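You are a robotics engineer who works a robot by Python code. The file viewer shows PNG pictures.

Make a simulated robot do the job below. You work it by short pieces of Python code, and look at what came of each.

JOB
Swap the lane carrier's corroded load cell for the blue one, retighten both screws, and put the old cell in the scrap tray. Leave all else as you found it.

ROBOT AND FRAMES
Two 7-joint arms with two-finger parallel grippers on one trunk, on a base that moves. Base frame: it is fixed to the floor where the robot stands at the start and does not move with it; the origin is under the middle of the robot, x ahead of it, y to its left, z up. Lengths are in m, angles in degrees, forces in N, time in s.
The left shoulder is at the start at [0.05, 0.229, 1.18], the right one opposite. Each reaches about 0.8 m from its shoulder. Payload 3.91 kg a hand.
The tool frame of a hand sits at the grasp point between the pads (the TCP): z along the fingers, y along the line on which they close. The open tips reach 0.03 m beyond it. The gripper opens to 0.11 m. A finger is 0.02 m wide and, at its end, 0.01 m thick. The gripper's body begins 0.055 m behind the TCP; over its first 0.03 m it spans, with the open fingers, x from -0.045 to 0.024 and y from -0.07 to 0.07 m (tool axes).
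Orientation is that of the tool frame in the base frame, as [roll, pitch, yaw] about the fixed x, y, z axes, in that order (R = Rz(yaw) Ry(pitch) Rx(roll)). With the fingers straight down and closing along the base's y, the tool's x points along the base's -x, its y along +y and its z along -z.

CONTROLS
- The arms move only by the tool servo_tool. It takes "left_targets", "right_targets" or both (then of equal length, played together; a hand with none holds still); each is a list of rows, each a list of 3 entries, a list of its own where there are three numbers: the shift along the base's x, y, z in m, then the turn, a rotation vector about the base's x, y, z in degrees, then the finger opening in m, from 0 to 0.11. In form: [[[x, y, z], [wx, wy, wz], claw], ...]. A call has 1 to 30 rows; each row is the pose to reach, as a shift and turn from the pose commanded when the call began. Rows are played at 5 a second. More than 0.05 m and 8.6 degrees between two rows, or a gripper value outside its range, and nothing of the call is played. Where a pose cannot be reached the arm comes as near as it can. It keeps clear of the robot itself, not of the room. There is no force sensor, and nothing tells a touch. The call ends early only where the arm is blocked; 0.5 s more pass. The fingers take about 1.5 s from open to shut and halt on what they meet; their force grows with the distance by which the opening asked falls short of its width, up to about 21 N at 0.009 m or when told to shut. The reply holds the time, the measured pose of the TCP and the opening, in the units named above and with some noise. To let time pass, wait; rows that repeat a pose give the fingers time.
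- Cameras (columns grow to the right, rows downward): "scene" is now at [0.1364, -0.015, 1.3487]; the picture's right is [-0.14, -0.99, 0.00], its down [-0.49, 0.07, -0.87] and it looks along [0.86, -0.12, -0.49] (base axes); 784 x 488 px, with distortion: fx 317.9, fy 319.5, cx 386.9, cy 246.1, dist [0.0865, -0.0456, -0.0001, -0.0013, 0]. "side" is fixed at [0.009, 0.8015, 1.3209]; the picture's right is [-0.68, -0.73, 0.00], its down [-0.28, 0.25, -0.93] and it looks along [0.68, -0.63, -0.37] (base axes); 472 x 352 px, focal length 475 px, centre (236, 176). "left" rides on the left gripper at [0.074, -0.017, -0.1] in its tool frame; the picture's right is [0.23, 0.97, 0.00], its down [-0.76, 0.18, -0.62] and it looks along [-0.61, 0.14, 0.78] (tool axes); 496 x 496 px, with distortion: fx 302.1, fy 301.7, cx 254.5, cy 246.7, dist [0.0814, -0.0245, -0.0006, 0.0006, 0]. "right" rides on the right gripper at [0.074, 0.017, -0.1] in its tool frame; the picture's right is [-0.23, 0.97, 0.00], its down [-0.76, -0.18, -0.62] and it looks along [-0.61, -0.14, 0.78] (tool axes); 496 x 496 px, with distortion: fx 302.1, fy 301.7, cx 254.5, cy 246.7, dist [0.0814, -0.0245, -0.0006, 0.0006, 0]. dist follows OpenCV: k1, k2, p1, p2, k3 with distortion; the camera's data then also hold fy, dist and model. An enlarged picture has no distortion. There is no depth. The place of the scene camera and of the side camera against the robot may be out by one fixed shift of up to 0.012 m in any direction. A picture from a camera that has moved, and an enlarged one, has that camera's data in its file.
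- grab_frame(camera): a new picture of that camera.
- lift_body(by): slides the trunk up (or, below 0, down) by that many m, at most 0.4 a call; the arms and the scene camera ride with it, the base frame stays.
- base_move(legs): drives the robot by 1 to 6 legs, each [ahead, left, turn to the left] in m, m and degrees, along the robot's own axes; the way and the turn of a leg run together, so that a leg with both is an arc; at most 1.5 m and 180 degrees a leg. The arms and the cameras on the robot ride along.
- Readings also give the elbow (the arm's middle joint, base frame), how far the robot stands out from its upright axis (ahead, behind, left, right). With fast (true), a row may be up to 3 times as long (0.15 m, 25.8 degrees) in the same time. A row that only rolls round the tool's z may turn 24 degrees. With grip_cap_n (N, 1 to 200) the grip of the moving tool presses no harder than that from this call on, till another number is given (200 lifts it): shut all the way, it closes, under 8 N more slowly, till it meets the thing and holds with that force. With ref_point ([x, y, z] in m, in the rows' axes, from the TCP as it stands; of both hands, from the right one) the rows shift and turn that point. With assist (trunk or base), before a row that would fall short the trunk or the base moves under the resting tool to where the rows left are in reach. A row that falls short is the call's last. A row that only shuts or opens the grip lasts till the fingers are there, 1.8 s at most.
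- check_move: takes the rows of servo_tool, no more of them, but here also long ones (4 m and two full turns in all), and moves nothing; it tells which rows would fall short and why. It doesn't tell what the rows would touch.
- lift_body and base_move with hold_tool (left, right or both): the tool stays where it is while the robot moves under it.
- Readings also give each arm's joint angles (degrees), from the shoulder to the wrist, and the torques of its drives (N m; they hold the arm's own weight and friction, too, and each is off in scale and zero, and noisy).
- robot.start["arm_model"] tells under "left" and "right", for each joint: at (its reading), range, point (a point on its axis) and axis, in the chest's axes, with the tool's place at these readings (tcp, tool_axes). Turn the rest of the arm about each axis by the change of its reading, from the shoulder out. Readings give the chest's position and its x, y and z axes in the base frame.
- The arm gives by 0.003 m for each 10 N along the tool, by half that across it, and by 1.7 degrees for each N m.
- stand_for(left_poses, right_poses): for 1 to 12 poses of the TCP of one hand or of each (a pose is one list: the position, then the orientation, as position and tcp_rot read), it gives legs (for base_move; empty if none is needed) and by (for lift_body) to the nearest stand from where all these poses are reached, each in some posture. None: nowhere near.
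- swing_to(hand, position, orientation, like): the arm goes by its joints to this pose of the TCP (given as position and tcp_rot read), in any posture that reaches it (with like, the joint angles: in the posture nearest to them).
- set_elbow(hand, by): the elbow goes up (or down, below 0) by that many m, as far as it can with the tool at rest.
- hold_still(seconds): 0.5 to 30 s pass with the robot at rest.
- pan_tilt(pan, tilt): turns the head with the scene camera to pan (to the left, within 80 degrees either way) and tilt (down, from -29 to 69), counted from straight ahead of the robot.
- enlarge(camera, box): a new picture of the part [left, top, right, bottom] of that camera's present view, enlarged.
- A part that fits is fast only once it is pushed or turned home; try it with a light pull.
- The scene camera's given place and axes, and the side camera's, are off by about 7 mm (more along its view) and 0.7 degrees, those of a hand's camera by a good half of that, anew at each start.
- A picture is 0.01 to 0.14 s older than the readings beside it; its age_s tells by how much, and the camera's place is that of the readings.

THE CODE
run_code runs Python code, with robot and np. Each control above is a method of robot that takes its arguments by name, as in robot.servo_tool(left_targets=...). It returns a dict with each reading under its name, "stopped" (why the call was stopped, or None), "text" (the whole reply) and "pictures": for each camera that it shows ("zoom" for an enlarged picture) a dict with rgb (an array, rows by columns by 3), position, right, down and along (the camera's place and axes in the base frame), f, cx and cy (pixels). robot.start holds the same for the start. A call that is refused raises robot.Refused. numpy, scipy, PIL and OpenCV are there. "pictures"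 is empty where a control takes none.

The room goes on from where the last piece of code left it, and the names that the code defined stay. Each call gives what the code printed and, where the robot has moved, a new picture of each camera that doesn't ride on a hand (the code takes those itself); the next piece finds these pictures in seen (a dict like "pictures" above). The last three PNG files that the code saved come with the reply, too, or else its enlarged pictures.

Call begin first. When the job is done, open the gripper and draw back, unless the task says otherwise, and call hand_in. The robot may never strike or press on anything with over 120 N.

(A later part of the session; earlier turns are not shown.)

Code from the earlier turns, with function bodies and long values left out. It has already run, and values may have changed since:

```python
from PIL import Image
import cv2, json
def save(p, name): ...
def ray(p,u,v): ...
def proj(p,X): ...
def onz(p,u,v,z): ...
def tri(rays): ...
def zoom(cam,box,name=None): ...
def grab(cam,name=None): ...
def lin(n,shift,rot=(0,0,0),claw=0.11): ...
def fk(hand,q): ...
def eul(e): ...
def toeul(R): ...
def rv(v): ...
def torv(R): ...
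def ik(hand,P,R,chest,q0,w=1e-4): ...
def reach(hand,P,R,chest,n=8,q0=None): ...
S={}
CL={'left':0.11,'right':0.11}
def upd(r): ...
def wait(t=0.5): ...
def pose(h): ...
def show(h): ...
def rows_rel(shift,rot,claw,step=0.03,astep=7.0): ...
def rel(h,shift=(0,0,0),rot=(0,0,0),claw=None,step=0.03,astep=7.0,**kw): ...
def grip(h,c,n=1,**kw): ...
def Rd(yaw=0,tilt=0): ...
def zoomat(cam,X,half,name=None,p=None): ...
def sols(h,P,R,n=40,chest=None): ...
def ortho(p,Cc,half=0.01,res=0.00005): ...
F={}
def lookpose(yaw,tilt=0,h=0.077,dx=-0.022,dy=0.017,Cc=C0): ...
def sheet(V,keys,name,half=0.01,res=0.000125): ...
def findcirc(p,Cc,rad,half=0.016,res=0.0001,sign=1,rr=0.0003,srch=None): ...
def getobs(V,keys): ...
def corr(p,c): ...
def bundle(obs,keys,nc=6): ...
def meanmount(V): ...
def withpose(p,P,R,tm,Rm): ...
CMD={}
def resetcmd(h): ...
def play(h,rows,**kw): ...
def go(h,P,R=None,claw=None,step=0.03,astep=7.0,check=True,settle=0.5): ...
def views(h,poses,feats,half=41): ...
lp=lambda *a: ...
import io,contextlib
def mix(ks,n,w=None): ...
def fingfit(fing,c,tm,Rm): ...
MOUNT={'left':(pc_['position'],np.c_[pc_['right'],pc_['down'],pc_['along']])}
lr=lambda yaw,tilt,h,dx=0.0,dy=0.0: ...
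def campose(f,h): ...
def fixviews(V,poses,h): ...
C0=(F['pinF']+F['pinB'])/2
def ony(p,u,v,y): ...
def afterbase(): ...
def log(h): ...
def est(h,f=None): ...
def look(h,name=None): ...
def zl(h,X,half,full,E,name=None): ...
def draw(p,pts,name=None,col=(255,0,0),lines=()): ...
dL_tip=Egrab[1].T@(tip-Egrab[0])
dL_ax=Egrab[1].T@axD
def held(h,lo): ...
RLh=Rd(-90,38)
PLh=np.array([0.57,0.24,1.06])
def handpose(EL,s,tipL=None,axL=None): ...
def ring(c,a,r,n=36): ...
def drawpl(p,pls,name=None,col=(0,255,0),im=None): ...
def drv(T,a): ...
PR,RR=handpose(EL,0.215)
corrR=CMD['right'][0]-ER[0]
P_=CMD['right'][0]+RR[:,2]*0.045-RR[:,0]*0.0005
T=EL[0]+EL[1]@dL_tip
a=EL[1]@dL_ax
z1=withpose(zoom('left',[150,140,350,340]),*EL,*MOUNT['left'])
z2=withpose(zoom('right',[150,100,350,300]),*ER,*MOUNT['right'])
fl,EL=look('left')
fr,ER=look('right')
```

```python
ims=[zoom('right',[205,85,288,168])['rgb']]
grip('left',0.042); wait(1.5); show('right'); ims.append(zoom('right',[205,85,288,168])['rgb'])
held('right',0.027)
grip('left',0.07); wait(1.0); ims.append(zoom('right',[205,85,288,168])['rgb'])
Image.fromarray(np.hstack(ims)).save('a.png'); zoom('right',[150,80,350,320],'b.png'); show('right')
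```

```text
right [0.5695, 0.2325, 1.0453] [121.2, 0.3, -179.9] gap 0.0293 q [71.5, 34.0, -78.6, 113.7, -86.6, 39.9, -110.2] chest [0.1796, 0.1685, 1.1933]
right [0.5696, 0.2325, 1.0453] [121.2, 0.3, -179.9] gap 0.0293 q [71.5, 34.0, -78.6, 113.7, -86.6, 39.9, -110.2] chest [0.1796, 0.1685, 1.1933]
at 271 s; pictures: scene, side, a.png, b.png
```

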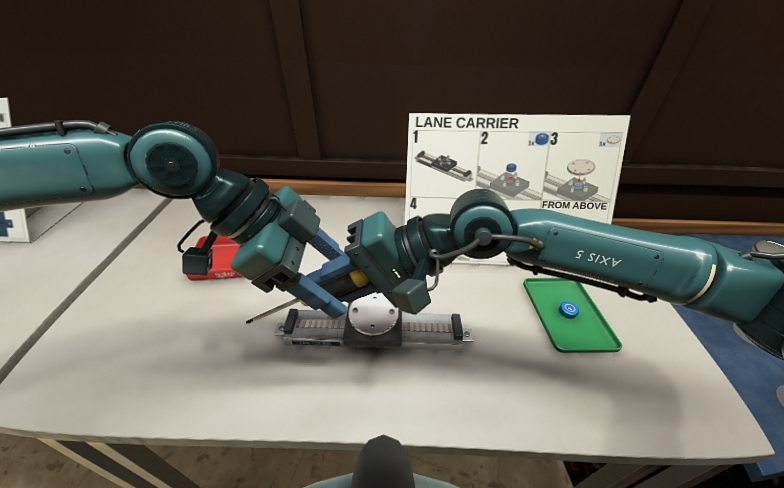

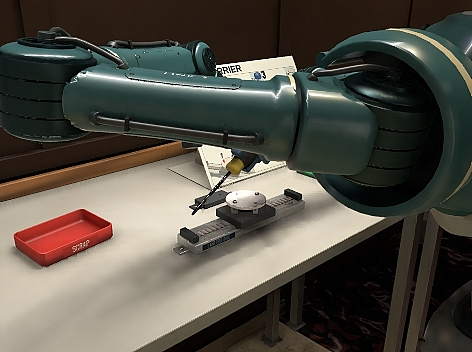

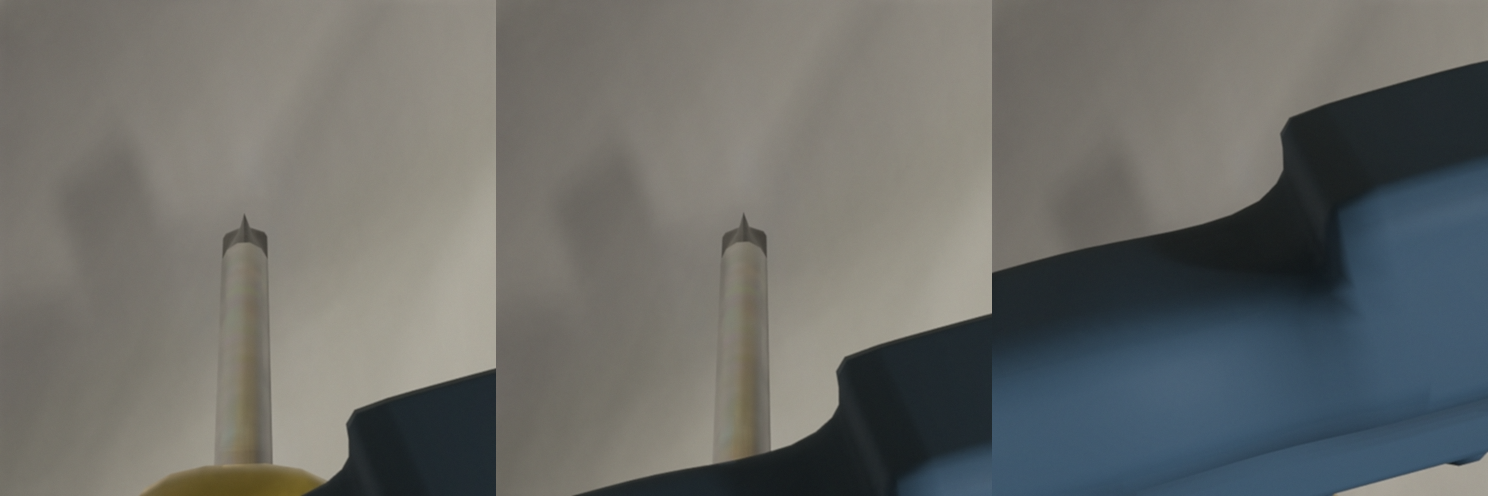

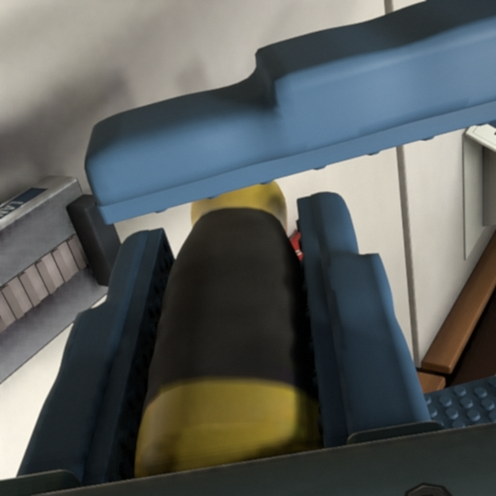

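```python
go('left',PLh-RLh[:,2]*0.09,RLh,step=0.012)
go('left',[0.57,0.46,1.10],RLh,claw=0.11,step=0.025); held('right',0.027)
go('right',[0.60,0.215,1.12],Rd(0),step=0.01,astep=3); held('right',0.027)
ROBS=Rd(-90,33); POBS=np.array([0.625,0.37,0.975])
go('left',POBS,ROBS)
go('right',[F['scrL'][0],F['scrL'][1],1.10],Rd(0),step=0.01); show('right'); show('left')
fr,ER=look('right','a.png'); fl,EL=look('left')
tipR=np.array([0,0,0.157])
zr=zl('right',ER[0]+ER[1]@tipR,41,fr,ER); zl_=zl('left',ER[0]+ER[1]@tipR,41,fl,EL)
Image.fromarray(np.hstack([zr['rgb'],zl_['rgb'],fl['rgb']])).save('b.png')
```

```text
right [0.623, 0.2192, 1.1009] [180.0, 0.4, -180.0] gap 0.0295 q [103.5, 4.9, -90.4, 80.5, -77.1, 92.8, -104.2] chest [0.1795, 0.1691, 1.1978]
left [0.6267, 0.3705, 0.9764] [-179.9, 33.0, 90.2] gap 0.11 q [85.8, 61.1, -96.3, 103.4, 113.2, -60.1, -56.7] chest [0.1795, 0.1691, 1.1978]
at 286 s; pictures: scene, side, a.png, b.png
```

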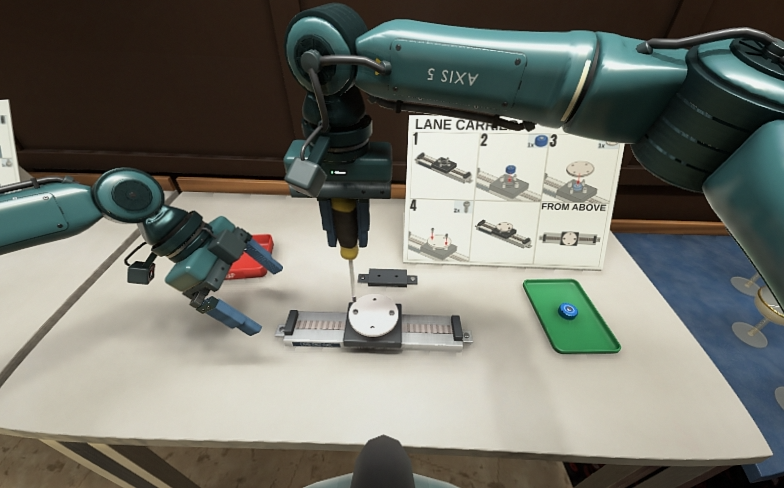

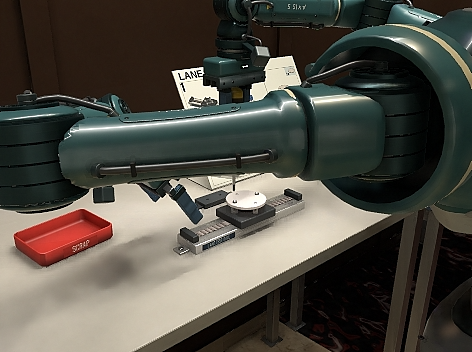

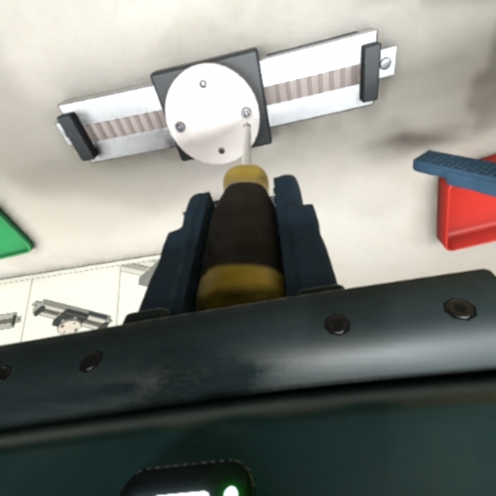

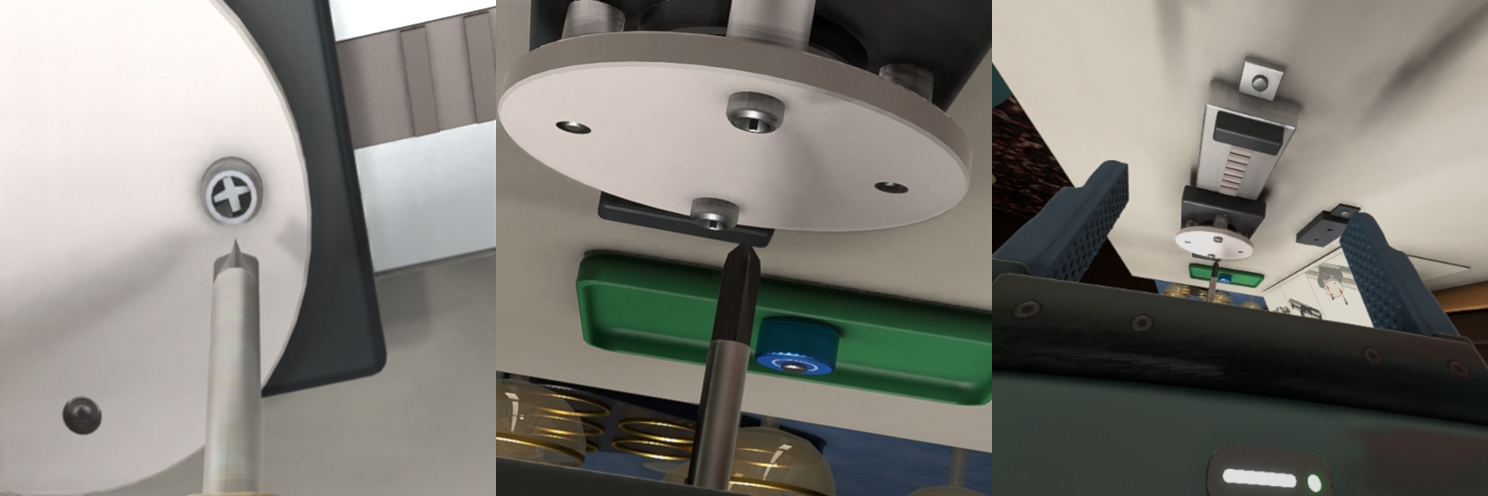

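```python
def toolcam(p,h): return withpose(p,np.zeros(3),np.eye(3),*MOUNT[h])
def refine(p,ks=('pinF','pinB'),rad=0.0031,verbose=True,half=0.007):
    ds=[]
    for k in ks:
        X,r_,s=findcirc(p,F[k],rad,half=half,rr=0.0001,srch=0.004)
        o=np.array(p['position']); d=(X-o)/np.linalg.norm(X-o); e=F[k]-X; e=e-d*(e@d)
        if verbose: print('  ',k,(F[k]-X)*1000,e*1000,round(s,3))
        if s>0.025: ds.append(e)
    return np.mean(ds,0)
def shifted(p,d):
    q=dict(p); q['position']=np.array(p['position'])+d; return q
zr2=zl('right',C0,45,fr,ER); dr=refine(zr2); dl=refine(zl_)
# tip from left camera; lateral from the right camera
o,d=ray(shifted(zl_,dl),747-496,243)
rr_=ray(shifted(zr,dr),236.5,255)
X,e=tri([(o,d),rr_]); print(X,e,'tool',ER[1].T@(X-ER[0]-dr))
zt=toolcam(zoom('right',[228,106,268,146]),'right')
im=np.array(zt['rgb']).copy()
for zz in (0.153,):
    g=(np.arange(400)-199.5)*0.00004; Y,X_=np.meshgrid(g,-g)
    uv=proj(zt,np.c_[X_.ravel(),Y.ravel(),np.full(X_.size,zz)]).astype(np.float32).reshape(400,400,2)
    o1=cv2.remap(im,uv[...,0],uv[...,1],cv2.INTER_CUBIC)
o2=ortho(shifted(zr,dr),F['scrL'],0.008,0.00004); o3=ortho(shifted(zr2,dr),F['scrR'],0.008,0.00004)
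for o_ in (o1,o2,o3):
    cv2.line(o_,(200,0),(200,399),(255,0,0),1); cv2.line(o_,(0,200),(399,200),(255,0,0),1)
Image.fromarray(np.hstack([o1,o2,o3])).save('a.png')
```

```text
pinF [0.15   1.3555 0.    ] [ 0.1833  1.3159 -0.2143] 0.04
   pinB [0.0518 1.4202 0.    ] [ 0.1288  1.3789 -0.2169] 0.04
   pinF [ 0.1929 -0.6302  0.    ] [ 0.2234 -0.0729  0.1839] 0.036
   pinB [ 0.5153 -0.952   0.    ] [ 0.3979 -0.0462  0.2975] 0.039
[0.6253 0.2185 0.9431] [np.float64(0.00011807347175727096), np.float64(0.00011807347175701448)] tool [-0.0008 -0.0016  0.1571]
at 286 s; pictures: a.png
```

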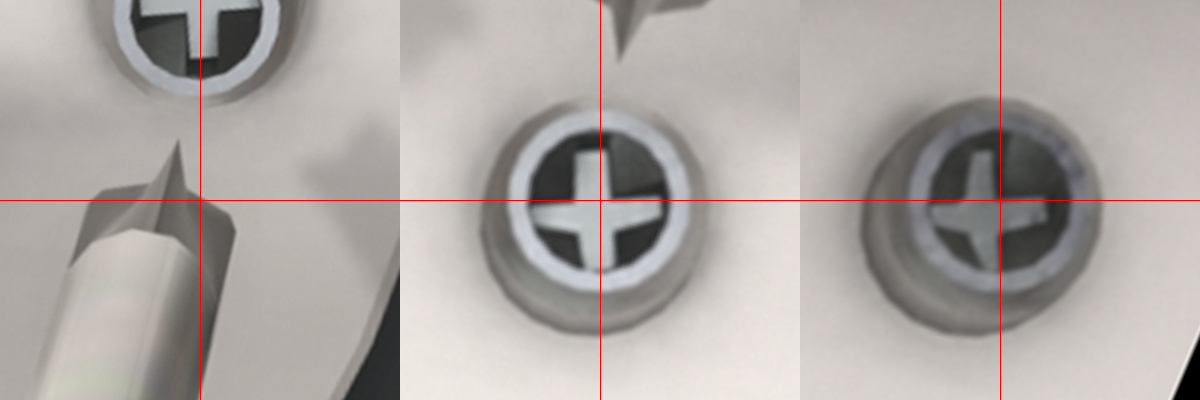

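```python
tipR=np.array([-0.0008,-0.0016,0.1571]); BL=-10.5
DS={'yaw':0.0,'tip':CMD['right'][0]+CMD['right'][1]@tipR}   # commanded tip and yaw
def tipgo(dtip=(0,0,0),dyaw=0.0,step=0.01,astep=8.0,settle=0.0):
    dtip=np.array(dtip,float)
    n=max(1,int(np.ceil(np.linalg.norm(dtip)/step-1e-9)),int(np.ceil(abs(dyaw)/astep-1e-9)))
    t0=DS['tip'].copy(); y0=DS['yaw']; i=0
    while i<n:
        m=min(20,n-i); P0,R0=CMD['right']; rows=[]
        for j in range(i+1,i+m+1):
            R=Rd(y0+dyaw*j/n); P=t0+dtip*j/n-R@tipR
            rows.append([list(map(float,P-P0)),list(map(float,torv(R@R0.T))),CL['right']])
        r=play('right',rows); i+=m
        DS['tip']=t0+dtip*i/n; DS['yaw']=y0+dyaw*i/n
        if r.get('stopped'): print(r['text']); raise RuntimeError('stopped')
    if settle: wait(settle); log('right')
    held('right',0.027)
def tipmeas(verbose=False,ks=('pinF','pinB')):
    fr,ER=look('right'); z=zl('right',C0,45,fr,ER); d=refine(z,ks,verbose=verbose)
    return ER[0]+d+ER[1]@tipR,shifted(z,d)
def align(target,n=4,tol=0.00035,gain=0.85):
    for i in range(n):
        t,z=tipmeas(); e=target-t
        print('  tip err',e*1000)
        if np.linalg.norm(e[:2])<tol and abs(e[2])<0.001: break
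        e[2]=e[2] if abs(e[2])>0.0007 else 0
        tipgo(e*gain,settle=0.5)
    return t,z
def obs(X,half=30):
    fl,EL=look('left'); z=zl('left',X,half,fl,EL); return z
def flip(p): return np.array(p['rgb'])[::-1,::-1].copy()
tipgo((0,0,0),-255.5,settle=0.5); show('right')
t,z=tipmeas(True); print(t,DS)
tipgo(F['scrL']+[0,0,0.005]-t,step=0.005,settle=0.5)
t,z=align(F['scrL']+[0,0,0.003])
Image.fromarray(np.hstack([z['rgb'],flip(obs(F['scrL']))])).save('a.png'); print(S['right_joint torques'])
```

```text
right [0.6239, 0.2171, 1.1005] [-179.9, 0.2, -75.6] gap 0.0295 q [122.6, 1.3, -115.3, 81.1, -52.6, 74.6, 142.7] chest [0.1795, 0.1691, 1.1975]
   pinF [ 0.0729 -0.1631  0.    ] [ 0.0696 -0.1571 -0.0342] 0.039
   pinB [ 0.0388 -0.0522  0.    ] [ 0.0393 -0.0514 -0.0047] 0.04
[0.6251 0.2173 0.9433] {'yaw': -255.5, 'tip': array([0.6239, 0.2163, 0.9429])}
  tip err [ 0.4657 -0.5907 -2.3153]
  tip err [ 0.1888 -0.5168  0.2131]
  tip err [0.0855 0.4859 0.7551]
  tip err [-0.8591  0.4453 -0.4281]
[15.11, 4.51, 5.38, -3.01, 0.02, -0.05, -0.03]
at 299 s; pictures: scene, side, a.png
```

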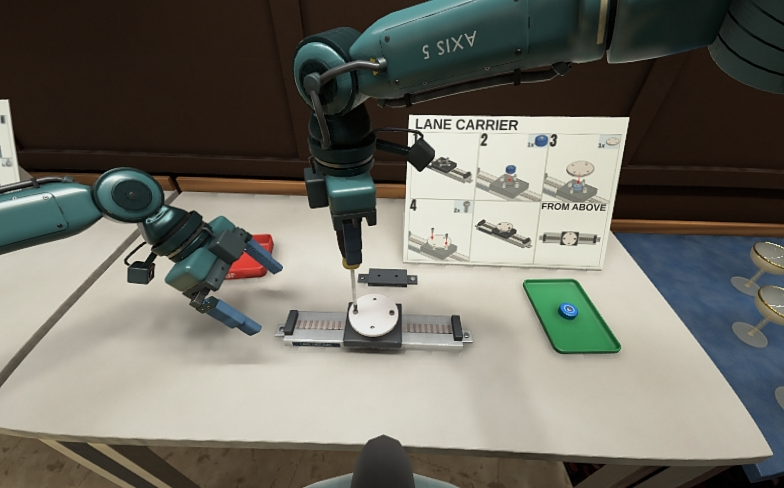

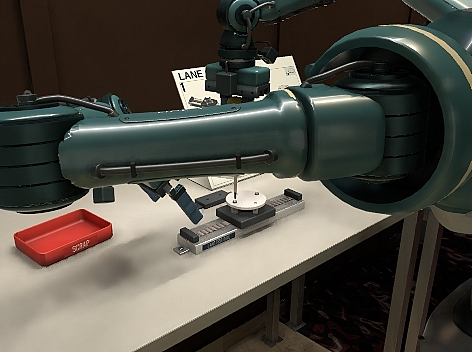

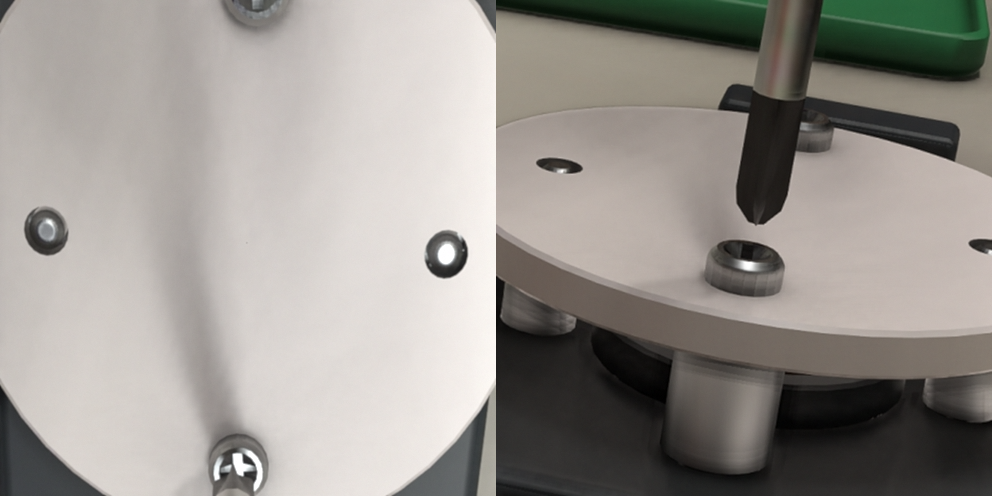

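```python
def torq(h,n=3):
    ts=[]
    for i in range(n): wait(0.5); ts.append(S[h+'_joint torques'])
    return np.mean(ts,0)
def jac(h,off=np.zeros(3)):
    q=np.array(S[h+'_joint angles'],float); p,R,_=fk(h,q); J=np.zeros((6,7))
    for i in range(7):
        dq=q.copy(); dq[i]+=0.01; p2,R2,_=fk(h,dq)
        J[:3,i]=(p2+R2@off-p-R@off)/np.radians(0.01); J[3:,i]=torv(R2@R.T)/0.01
    return J
def force(h,t0,t1,off=np.zeros(3)):
    J=jac(h,off)[:3]; return np.linalg.lstsq(J.T,t1-t0,rcond=None)[0]
def crop(p,X,w=110,h=150):
    u,v=proj(p,X)[0]; im=np.array(p['rgb']); M=np.float32([[-1,0,u+w],[0,-1,v+h*1.2]])
    return cv2.warpAffine(im,M,(2*w,2*h))
t0=torq('right'); ims=[]
for i in range(5):
    tipgo((0,0,-0.002),settle=0.5)
    t1=torq('right',2); t,z=tipmeas(); print(i,(t-F['scrL'])*1000,(DS['tip']-F['scrL'])*1000,force('right',t0,t1,tipR))
    ims.append(crop(obs(F['scrL'],25),F['scrL']))
Image.fromarray(np.hstack(ims)).save('a.png')
```

```text
0 [-0.1018 -0.4093  1.6451] [-1.282  -1.1411  1.2923] [ 0.0669 -0.108  -0.1228]
1 [-0.0154 -0.3974 -0.6111] [-1.282  -1.1411 -0.7077] [ 0.0409 -0.0195 -0.0472]
2 [ 0.2042  0.0005 -2.4426] [-1.282  -1.1411 -2.7077] [ 0.0284 -1.1869 -0.5912]
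3 [ 0.295  -0.0441 -2.6587] [-1.282  -1.1411 -4.7077] [-0.0829 -0.8092 -3.3909]
4 [ 0.3584 -0.0435 -2.7992] [-1.282  -1.1411 -6.7077] [ 0.2498 -1.002  -7.235 ]
at 311 s; pictures: scene, side, a.png
```

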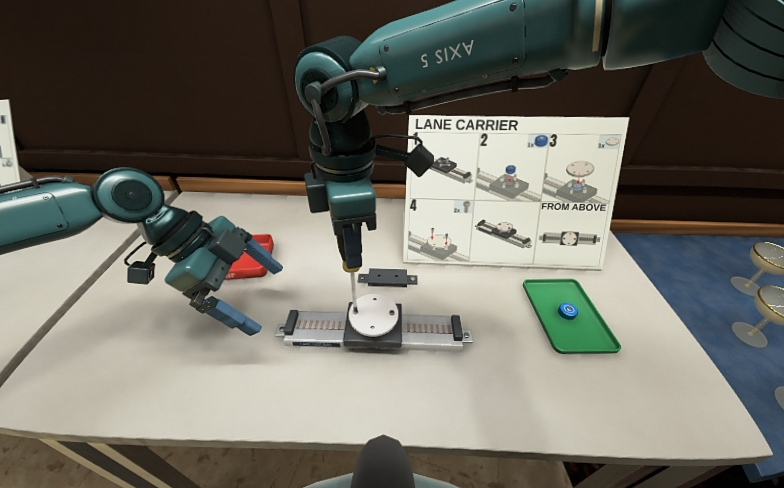

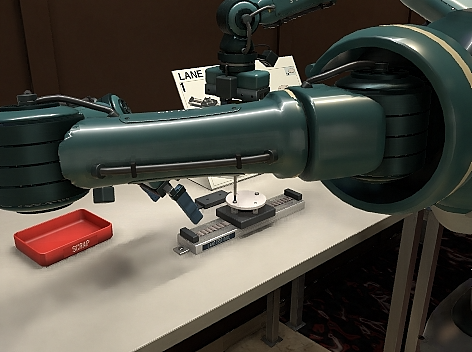

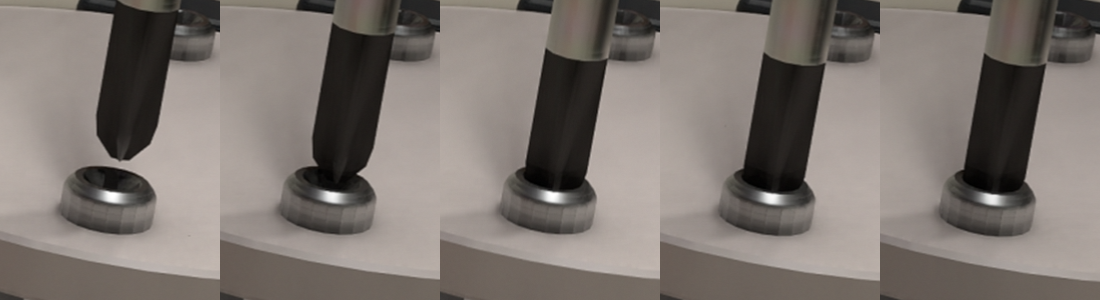

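```python
tipgo((0,0,-0.002),settle=0.5); ims=[]
for i in range(8):
    tipgo((0,0,0),6,settle=0.5)
    t1=np.array(S['right_joint torques']); t,z=tipmeas()
    print(i,round(DS['yaw'],1),'yaw read',S['right_tcp_rot'],(t-F['scrL'])*1000,force('right',t0,t1,tipR),t1[6],S['right_finger_gap'])
    ims.append(crop(obs(F['scrL'],25),F['scrL']))
Image.fromarray(np.vstack([np.hstack(ims[:4]),np.hstack(ims[4:])])).save('a.png')
zoom('right',[228,106,268,146],'b.png');
```

```text
0 -249.5 yaw read [-179.5, 0.0, -69.7] [ 0.4801  0.1698 -3.1476] [ -0.5844  -0.2721 -11.1674] -0.06 0.0295
1 -243.5 yaw read [-179.7, 0.1, -63.6] [ 0.5042  0.2338 -3.112 ] [ -1.1361   0.1134 -10.7443] -0.06 0.0295
2 -237.5 yaw read [-179.8, 0.1, -57.4] [ 0.4564  0.3025 -3.244 ] [ -0.0959  -0.7252 -10.4602] -0.05 0.0295
3 -231.5 yaw read [-179.6, 0.0, -51.7] [ 0.4981  0.4127 -3.3111] [ -1.055    0.0865 -10.6795] -0.06 0.0295
4 -225.5 yaw read [-179.9, 0.2, -45.6] [ 0.5285  0.3454 -2.7748] [ -1.3132  -0.7514 -10.186 ] -0.05 0.0295
5 -219.5 yaw read [-179.8, 0.0, -39.7] [ 0.4681  0.3906 -2.8032] [ -1.3674  -0.3598 -10.3678] -0.02 0.0295
6 -213.5 yaw read [-179.8, 0.0, -33.5] [ 0.5148  0.4058 -2.5264] [ -1.6584  -0.7531 -10.2157] -0.05 0.0295
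7 -207.5 yaw read [-179.8, 0.0, -27.7] [ 0.4695  0.4477 -2.5445] [-1.6913 -0.5708 -9.3161] -0.02 0.0295
at 321 s; pictures: scene, side, a.png, b.png
```

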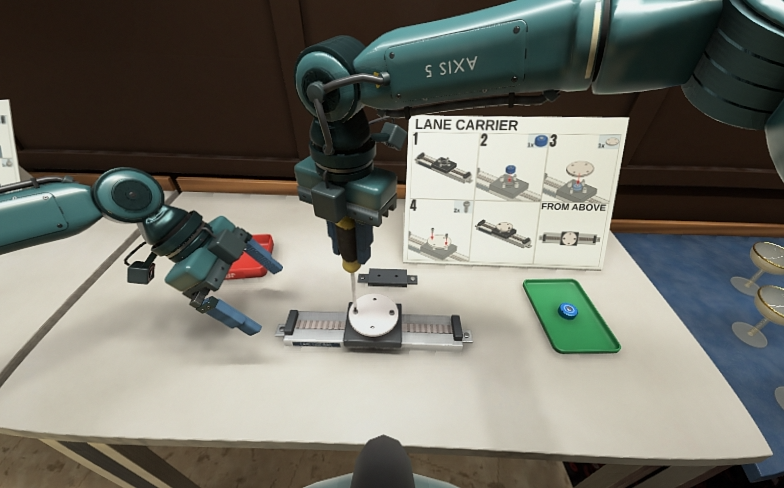

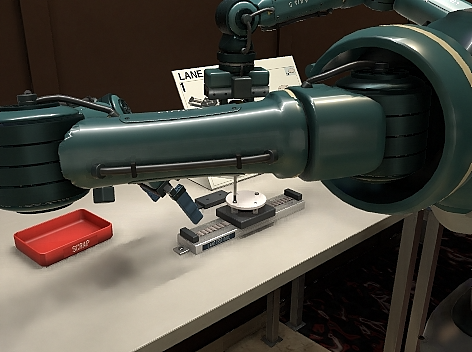

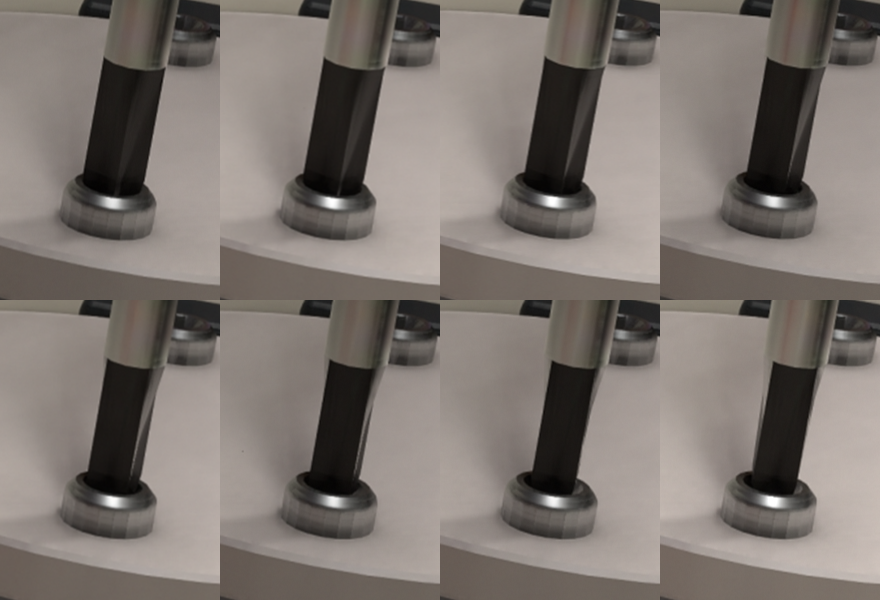

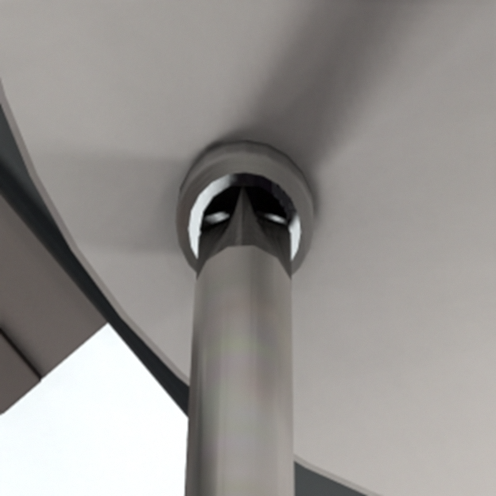

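```python
zseat=DS['tip'][2]
tipgo((0,0,0.018),0,step=0.004,settle=0.5)
t,z=tipmeas(True); print((t-F['scrL'])*1000)
def cross_img(z,X,half=0.008,res=0.00004):
    o_=ortho(z,X,half,res); n=o_.shape[0]
    cv2.line(o_,(n//2,0),(n//2,n-1),(255,0,0),1); cv2.line(o_,(0,n//2),(n-1,n//2),(255,0,0),1); return o_
Image.fromarray(np.hstack([cross_img(z,F['scrL']),cross_img(z,F['scrR'])])).save('a.png')
zoom('right',[228,106,268,146],'b.png');
```

```text
pinF [-0.1021  0.1028  0.    ] [-0.0906  0.0992  0.0374] 0.04
   pinB [-0.1409  0.0829  0.    ] [-0.1387  0.081   0.0213] 0.039
[-1.0432 -2.3289  9.165 ]
at 322 s; pictures: scene, side, a.png, b.png
```

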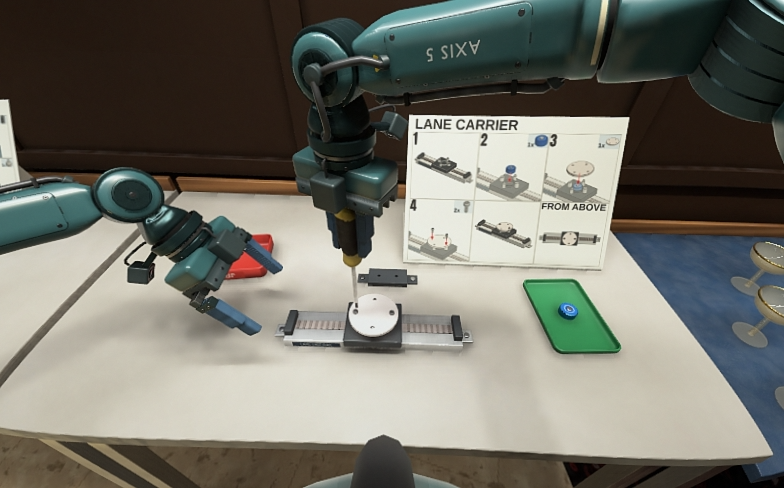

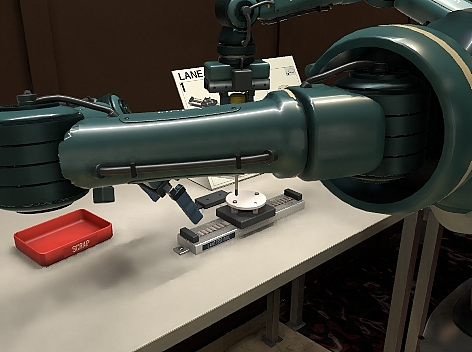

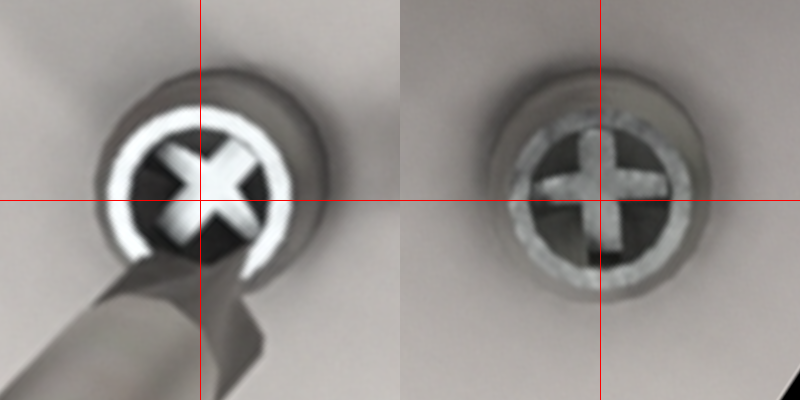

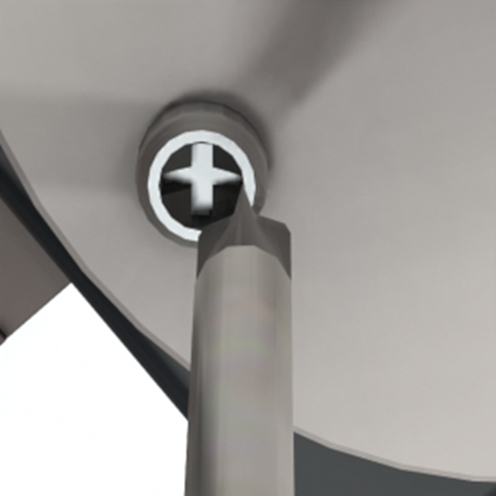

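```python
def headh(k,h0,name=None,rng_=0.003):
    """height of head top above its seated place, from the left camera (ring outer circle)"""
    z=obs(C0+[0,0,0.003],45); d=refine(z,verbose=False); z=shifted(z,d)
    X,r_,s=findcirc(z,F[k]+[0,0,h0],0.0029,half=0.014,rr=0.0001,srch=0.009)
    o=np.array(z['position']); dd=X-o
    lam=((F[k]-o)[:2]@dd[:2])/(dd[:2]@dd[:2]); Y=o+lam*dd
    return Y[2]-F[k][2],s,z
def stroke(k,h,dyaw,pre=0.004,rise=0.0,verbose=True,lift=0.004,watch=None):
    top=F[k]+[0,0,h]
    with contextlib.redirect_stdout(io.StringIO()): t,z=align(top+[0,0,0.003],n=3,tol=0.0006)
    t,z=tipmeas(); e0=(t-top)*1000
    if np.linalg.norm(e0[:2])>1.5: raise RuntimeError('not aligned %s'%e0)
    tq0=torq('right',1)
    tipgo((0,0,top[2]-0.0027-pre-t[2]),0,step=0.003,settle=0.5)
    t1,z=tipmeas(); f1=force('right',tq0,np.array(S['right_joint torques']),tipR); ims=[crop(obs(top,25),top)]
    tipgo((0,0,rise),dyaw,settle=0.5)
    t2,z=tipmeas(); f2=force('right',tq0,np.array(S['right_joint torques']),tipR); ims.append(crop(obs(top,25),top))
    print(k,'above',e0.round(1),'seat',((t1-F[k])*1000).round(1),f1.round(0),'end',((t2-F[k])*1000).round(1),f2.round(0),'tq7',S['right_joint torques'][6],'gap',S['right_finger_gap'])
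    tipgo((0,0,pre+0.0027+lift),0,step=0.003,settle=0.5)
    ims.append(crop(obs(top,25),top))
    return ims
ims=stroke('scrL',0.0,222,rise=0.0005)
print(headh('scrR',0)[:2],headh('scrL',0.0005)[:2])
tipgo((0,0,0),-270,settle=0.5); show('right')
ims+=stroke('scrL',0.0006,270,rise=0.0006)
print(headh('scrL',0.001)[:2])
Image.fromarray(np.hstack(ims)).save('a.png')
```

```text
scrL above [0.1 0.2 3. ] seat [ 0.3  0.5 -3.2] [ 0.  0. -7.] end [ 0.3 -0.6 -2.9] [-2.  1. -5.] tq7 0.01 gap 0.0295
(np.float64(0.0017237294252069324), np.float64(0.015297650538985573)) (np.float64(0.0006428794916332192), np.float64(0.027627125843558493))
right [0.6214, 0.2171, 1.0852] [-179.9, 0.1, -75.2] gap 0.0295 q [122.1, 0.5, -116.9, 82.1, -52.8, 72.3, 143.0] chest [0.18, 0.1695, 1.1968]
scrL above [0.4 0.3 3.6] seat [ 0.8  0.2 -3.1] [-0.  1. -7.] end [ 0.3 -0.7 -2.5] [-4.  2. -4.] tq7 -0.04 gap 0.0295
(np.float64(0.0012750812086232965), np.float64(0.02720621410746205))
at 355 s; pictures: scene, side, a.png
```

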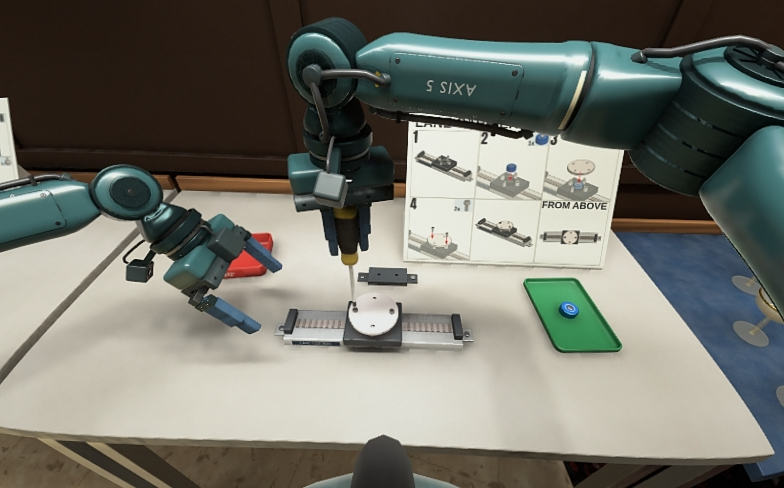

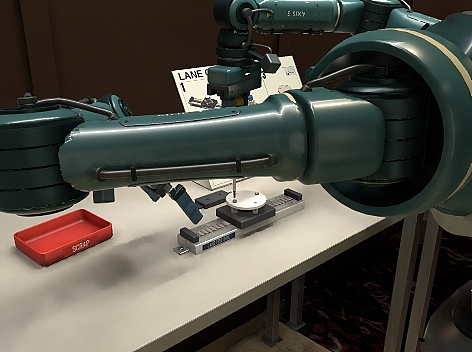

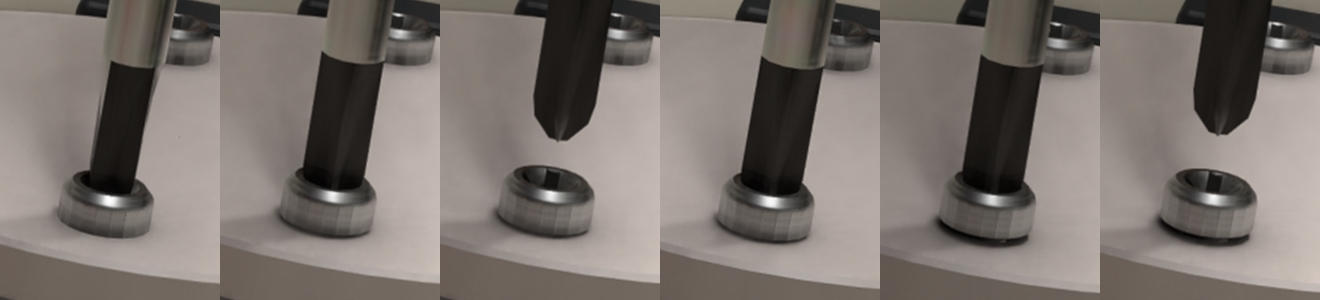

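```python
TURN={'scrL':540.0,'scrR':0.0}; HH={'scrL':0.00127,'scrR':0.0}
def unscrew(k,n,pre=0.0035):
    ims=[]
    for i in range(n):
        tipgo((0,0,0),-270,settle=0.5)
        im=stroke(k,HH[k],270,pre=pre,rise=0.0006); TURN[k]+=270
        h,s,z=headh(k,HH[k]+0.0006); print('   turns',TURN[k]/360,'head',round(h*1000,2),round(s,3))
        ims.append(im[-1]); dh=h-HH[k]; HH[k]=h if s>0.02 and abs(dh-0.0006)<0.001 else HH[k]+0.0006
        if abs(dh-0.0006)>0.0003: print('rise differs'); break
    Image.fromarray(np.hstack(ims)).save('a.png')
unscrew('scrL',4)
```

```text
scrL above [0.1 0.6 2.5] seat [ 0.9  0.2 -2. ] [-1.  0. -4.] end [ 0.5 -0.9 -2.1] [-4.  2. -2.] tq7 -0.03 gap 0.0295
   turns 2.25 head 1.54 0.025
rise differs
at 376 s; pictures: scene, side, a.png
```

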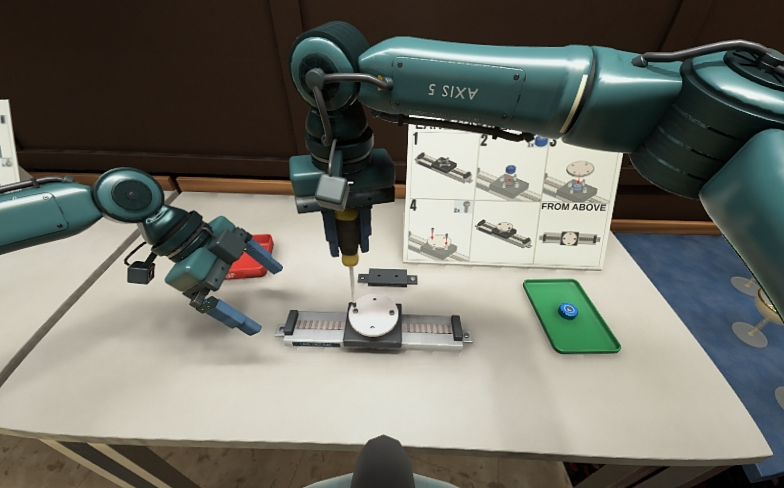

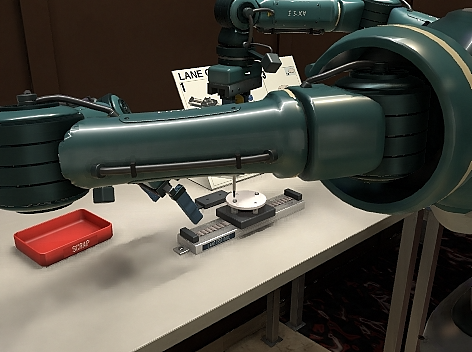

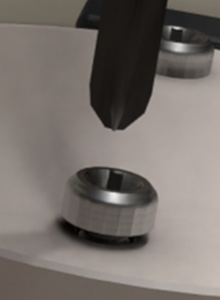

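```python
tipgo((0,0,0.01),0,settle=0.5)
t,z=tipmeas(True)
h,s,zz=headh('scrL',0.0015); print(h,s)
def headmodel(k,h,off=(0,0,0)):
    c=F[k]+np.array(off)+[0,0,h]; u=np.array([0,0,1.])
    return [ring(c,u,0.0029),ring(c-u*0.004,u,0.00475),ring(F[k]-u*0.004,u,0.0031)]
zc=obs(F['scrL'],14); dd=zz['position']-obs(C0,45)['position']; zc=shifted(zc,dd)
Image.fromarray(np.hstack([cv2.resize(cross_img(z,F['scrL']+[0,0,h]),(496,496)),flip(zc),drawpl(zc,headmodel('scrL',h))[::-1,::-1]])).save('a.png')
```

```text
pinF [ 0.5685 -0.1281  0.    ] [ 0.5497 -0.1158  0.1085] 0.04
   pinB [ 0.6435 -0.155   0.    ] [ 0.5593 -0.1282  0.2248] 0.04
0.0019273175472487303 0.023957765919496398
at 377 s; pictures: scene, side, a.png
```

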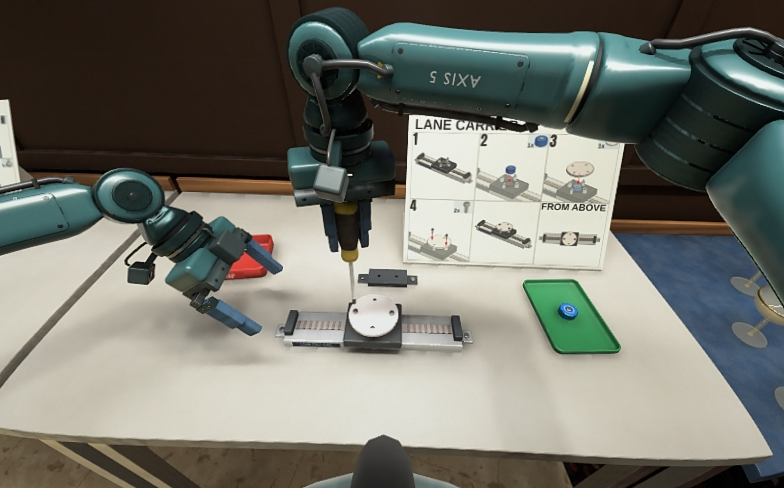

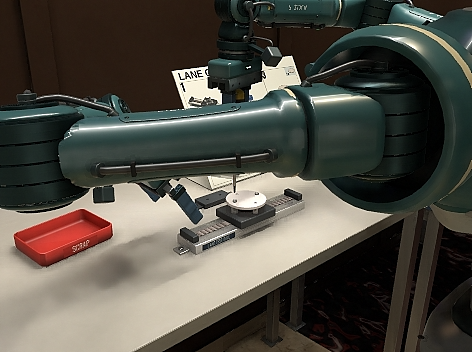

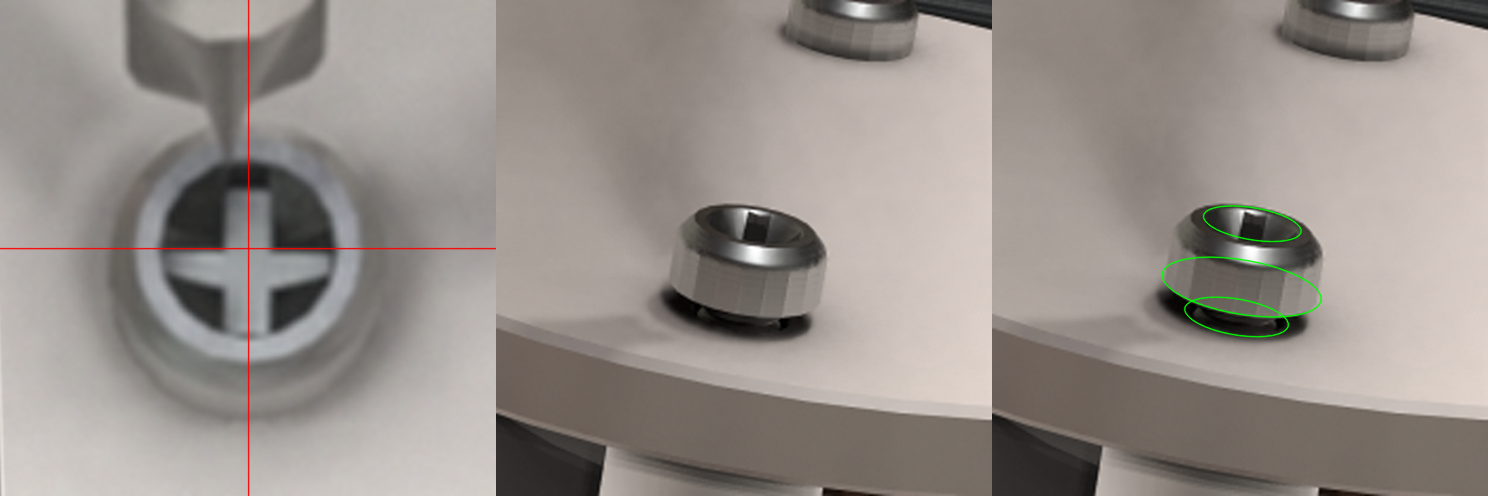

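```python
def vrect(p,X,hw=0.009,z0=-0.008,z1=0.016,res=0.00005):
    o=np.array(p['position']); d=X-o; d[2]=0; d/=np.linalg.norm(d); u=np.cross(d,[0,0,1])
    gu=np.arange(-hw,hw,res); gz=np.arange(z1,z0,-res); U,Z=np.meshgrid(gu,gz)
    P=X+U.reshape(-1,1)*u+Z.reshape(-1,1)*np.array([0,0,1.])
    uv=proj(p,P).astype(np.float32).reshape(len(gz),len(gu),2)
    return cv2.remap(np.asarray(p['rgb']).astype(np.uint8),uv[...,0],uv[...,1],cv2.INTER_CUBIC)
def obsref():
    fl,EL=look('left'); z=zl('left',C0+[0,0,0.005],42,fl,EL); d=refine(z,verbose=False); return shifted(z,d)
def g32(im): return cv2.GaussianBlur(im.astype(np.float32).mean(2),(0,0),1.5)
z=obsref(); v=vrect(z,F['scrL']); h0=0.00185
r0=int(round((0.016-(h0+0.0015))/0.00005)); TPL=g32(v)[r0:r0+125,90:270]; TPL_top=0.0015
def headh(k,h0,rng_=0.002):
    z=obsref(); v=vrect(z,F[k]); m=cv2.matchTemplate(g32(v),TPL,cv2.TM_CCOEFF_NORMED)
    hs=0.016-np.arange(m.shape[0])*0.00005-TPL_top
    m[np.abs(hs-h0)>rng_]=-1
    i,j=np.unravel_index(np.argmax(m),m.shape); return hs[i],m[i,j],v,(j-90)*0.05
print(headh('scrL',0.0018)[:2],headh('scrR',0)[:2])
HH['scrL']=0.00185
def unscrew(k,n,pre=0.0045):
    ims=[]
    for i in range(n):
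        tipgo((0,0,0),-270,settle=0.5)
        im=stroke(k,HH[k],270,pre=pre,rise=0.0006,lift=0.005); TURN[k]+=270
        h,s,v,lat=headh(k,HH[k]+0.0006); print('   turns',TURN[k]/360,'head',round(h*1000,2),'match',round(s,2),'lat',round(lat,2))
        ims.append(v); dh=h-HH[k]; HH[k]=h
        if abs(dh-0.0006)>0.00025: print('rise differs'); break
    Image.fromarray(np.hstack(ims)).save('a.png')
tipgo((0,0,-0.008),0)
unscrew('scrL',4)
```

```text
(np.float64(0.0018500000000000005), np.float32(0.9998917)) (np.float64(9.999999999999896e-05), np.float32(0.3725668))
scrL above [0.1 0.2 2.9] seat [ 1.   0.2 -1.6] [-1.  1. -7.] end [ 0.1 -0.8 -0.4] [-5.  2. -5.] tq7 -0.03 gap 0.0295
   turns 3.0 head 2.4 match 0.94 lat 0.0
scrL above [-0.3 -0.   3.7] seat [ 1.1  0.2 -0.8] [-1.  1. -9.] end [ 0.4 -1.  -0.6] [-4.  3. -5.] tq7 -0.03 gap 0.0295
   turns 3.75 head 3.0 match 0.95 lat 0.0
scrL above [-0.2 -0.1  3.5] seat [-0.7  1.2  2. ] [  1.   1. -15.] end [ 0.6 -1.  -0.2] [-4.  3. -5.] tq7 -0.04 gap 0.0295
   turns 4.5 head 3.6 match 0.94 lat 0.0
scrL above [0.1 0.3 3.2] seat [1.1 0.5 0.2] [ 0. -1. -7.] end [ 0.8 -0.9  0.3] [-4.  2. -3.] tq7 -0.04 gap 0.0295
   turns 5.25 head 4.05 match 0.94 lat -0.3
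at 462 s; pictures: scene, side, a.png
```

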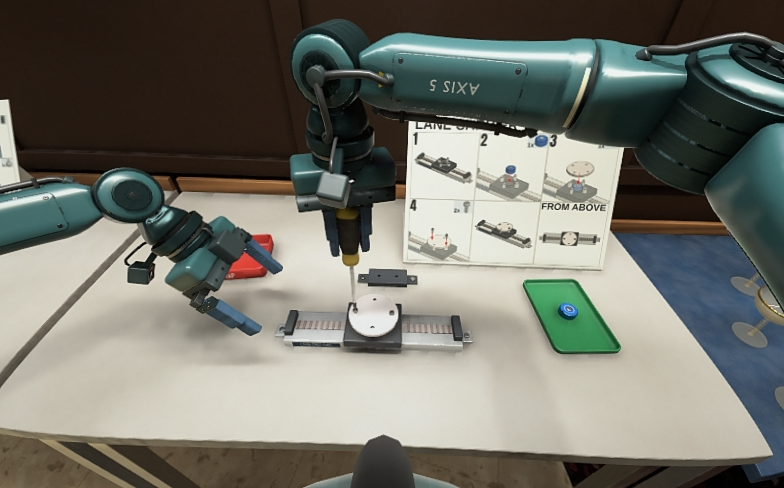

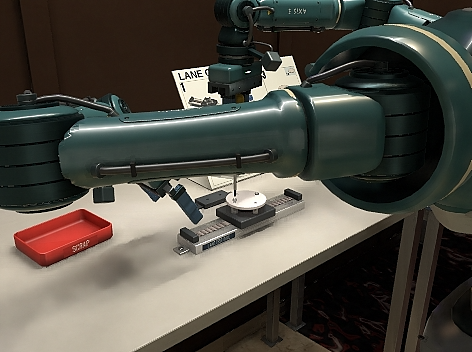

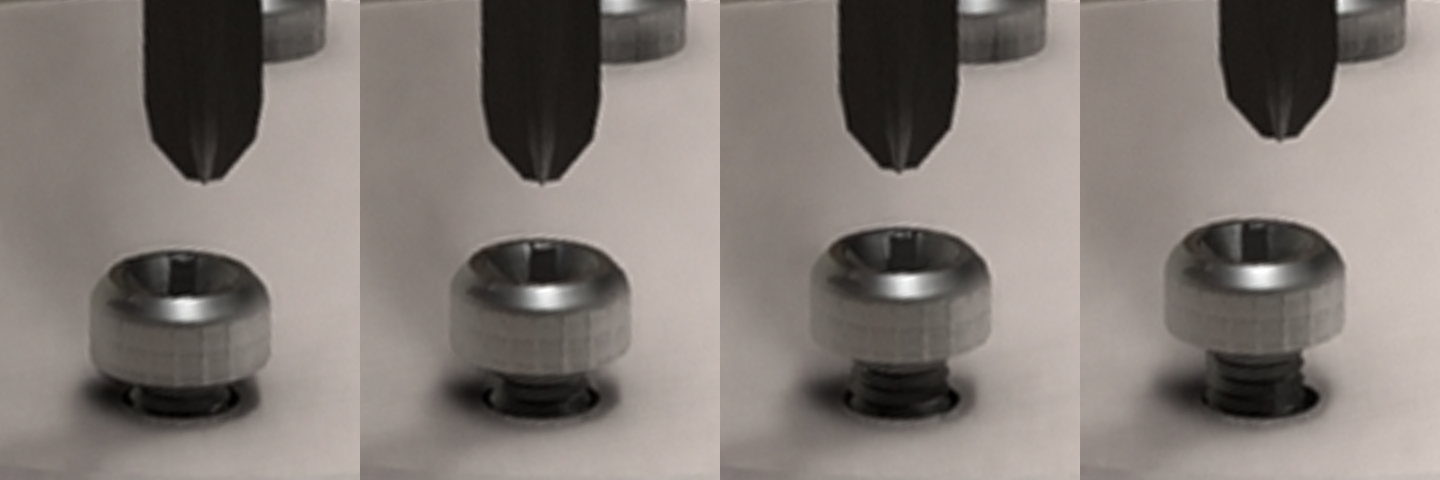

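```python
tipgo((0,0,0.012),0,settle=0.3)
tipgo(F['scrR']-F['scrL'],0,step=0.015,settle=0.5)
def tiportho(zz=None,half=0.008,res=0.00004):
    zt=toolcam(zoom('right',[228,106,268,146]),'right'); zz=tipR[2]-0.004 if zz is None else zz
    n=int(round(2*half/res)); g=(np.arange(n)-(n-1)/2)*res; Y,X_=np.meshgrid(g,-g)
    uv=proj(zt,np.c_[X_.ravel(),Y.ravel(),np.full(X_.size,zz)]).astype(np.float32).reshape(n,n,2)
    return cv2.remap(np.array(zt['rgb']),uv[...,0],uv[...,1],cv2.INTER_CUBIC)
def xh(o_):
    o_=o_.copy(); n=o_.shape[0]; cv2.line(o_,(n//2,0),(n//2,n-1),(255,0,0),1); cv2.line(o_,(0,n//2),(n-1,n//2),(255,0,0),1); return o_
o_new=tiportho(0.153)
t,z=tipmeas(True)
Image.fromarray(np.hstack([o1,xh(o_new),cross_img(z,F['scrL']+[0,0,0.004]),cross_img(z,F['scrR'])])).save('a.png')
zo=obsref(); draw(zo,[t],'b.png'); print(t)
```

```text
Traceback (most recent call last):
  File "code57", line 2, in <module>
    tipgo((0,0,0.012),0,settle=0.3)
    ~~~~~^^^^^^^^^^^^^^^^^^^^^^^^^^
  File "code49", line 16, in tipgo
    if settle: wait(settle); log('right')
               ~~~~^^^^^^^^
  File "code12", line 7, in wait
    def wait(t=0.5): return upd(robot.hold_still(seconds=t))
                                ~~~~~~~~~~~~~~~~^^^^^^^^^^^
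Refused: 0.3 is not a number from 0.5 to 30
at 463 s; pictures: scene, side
```

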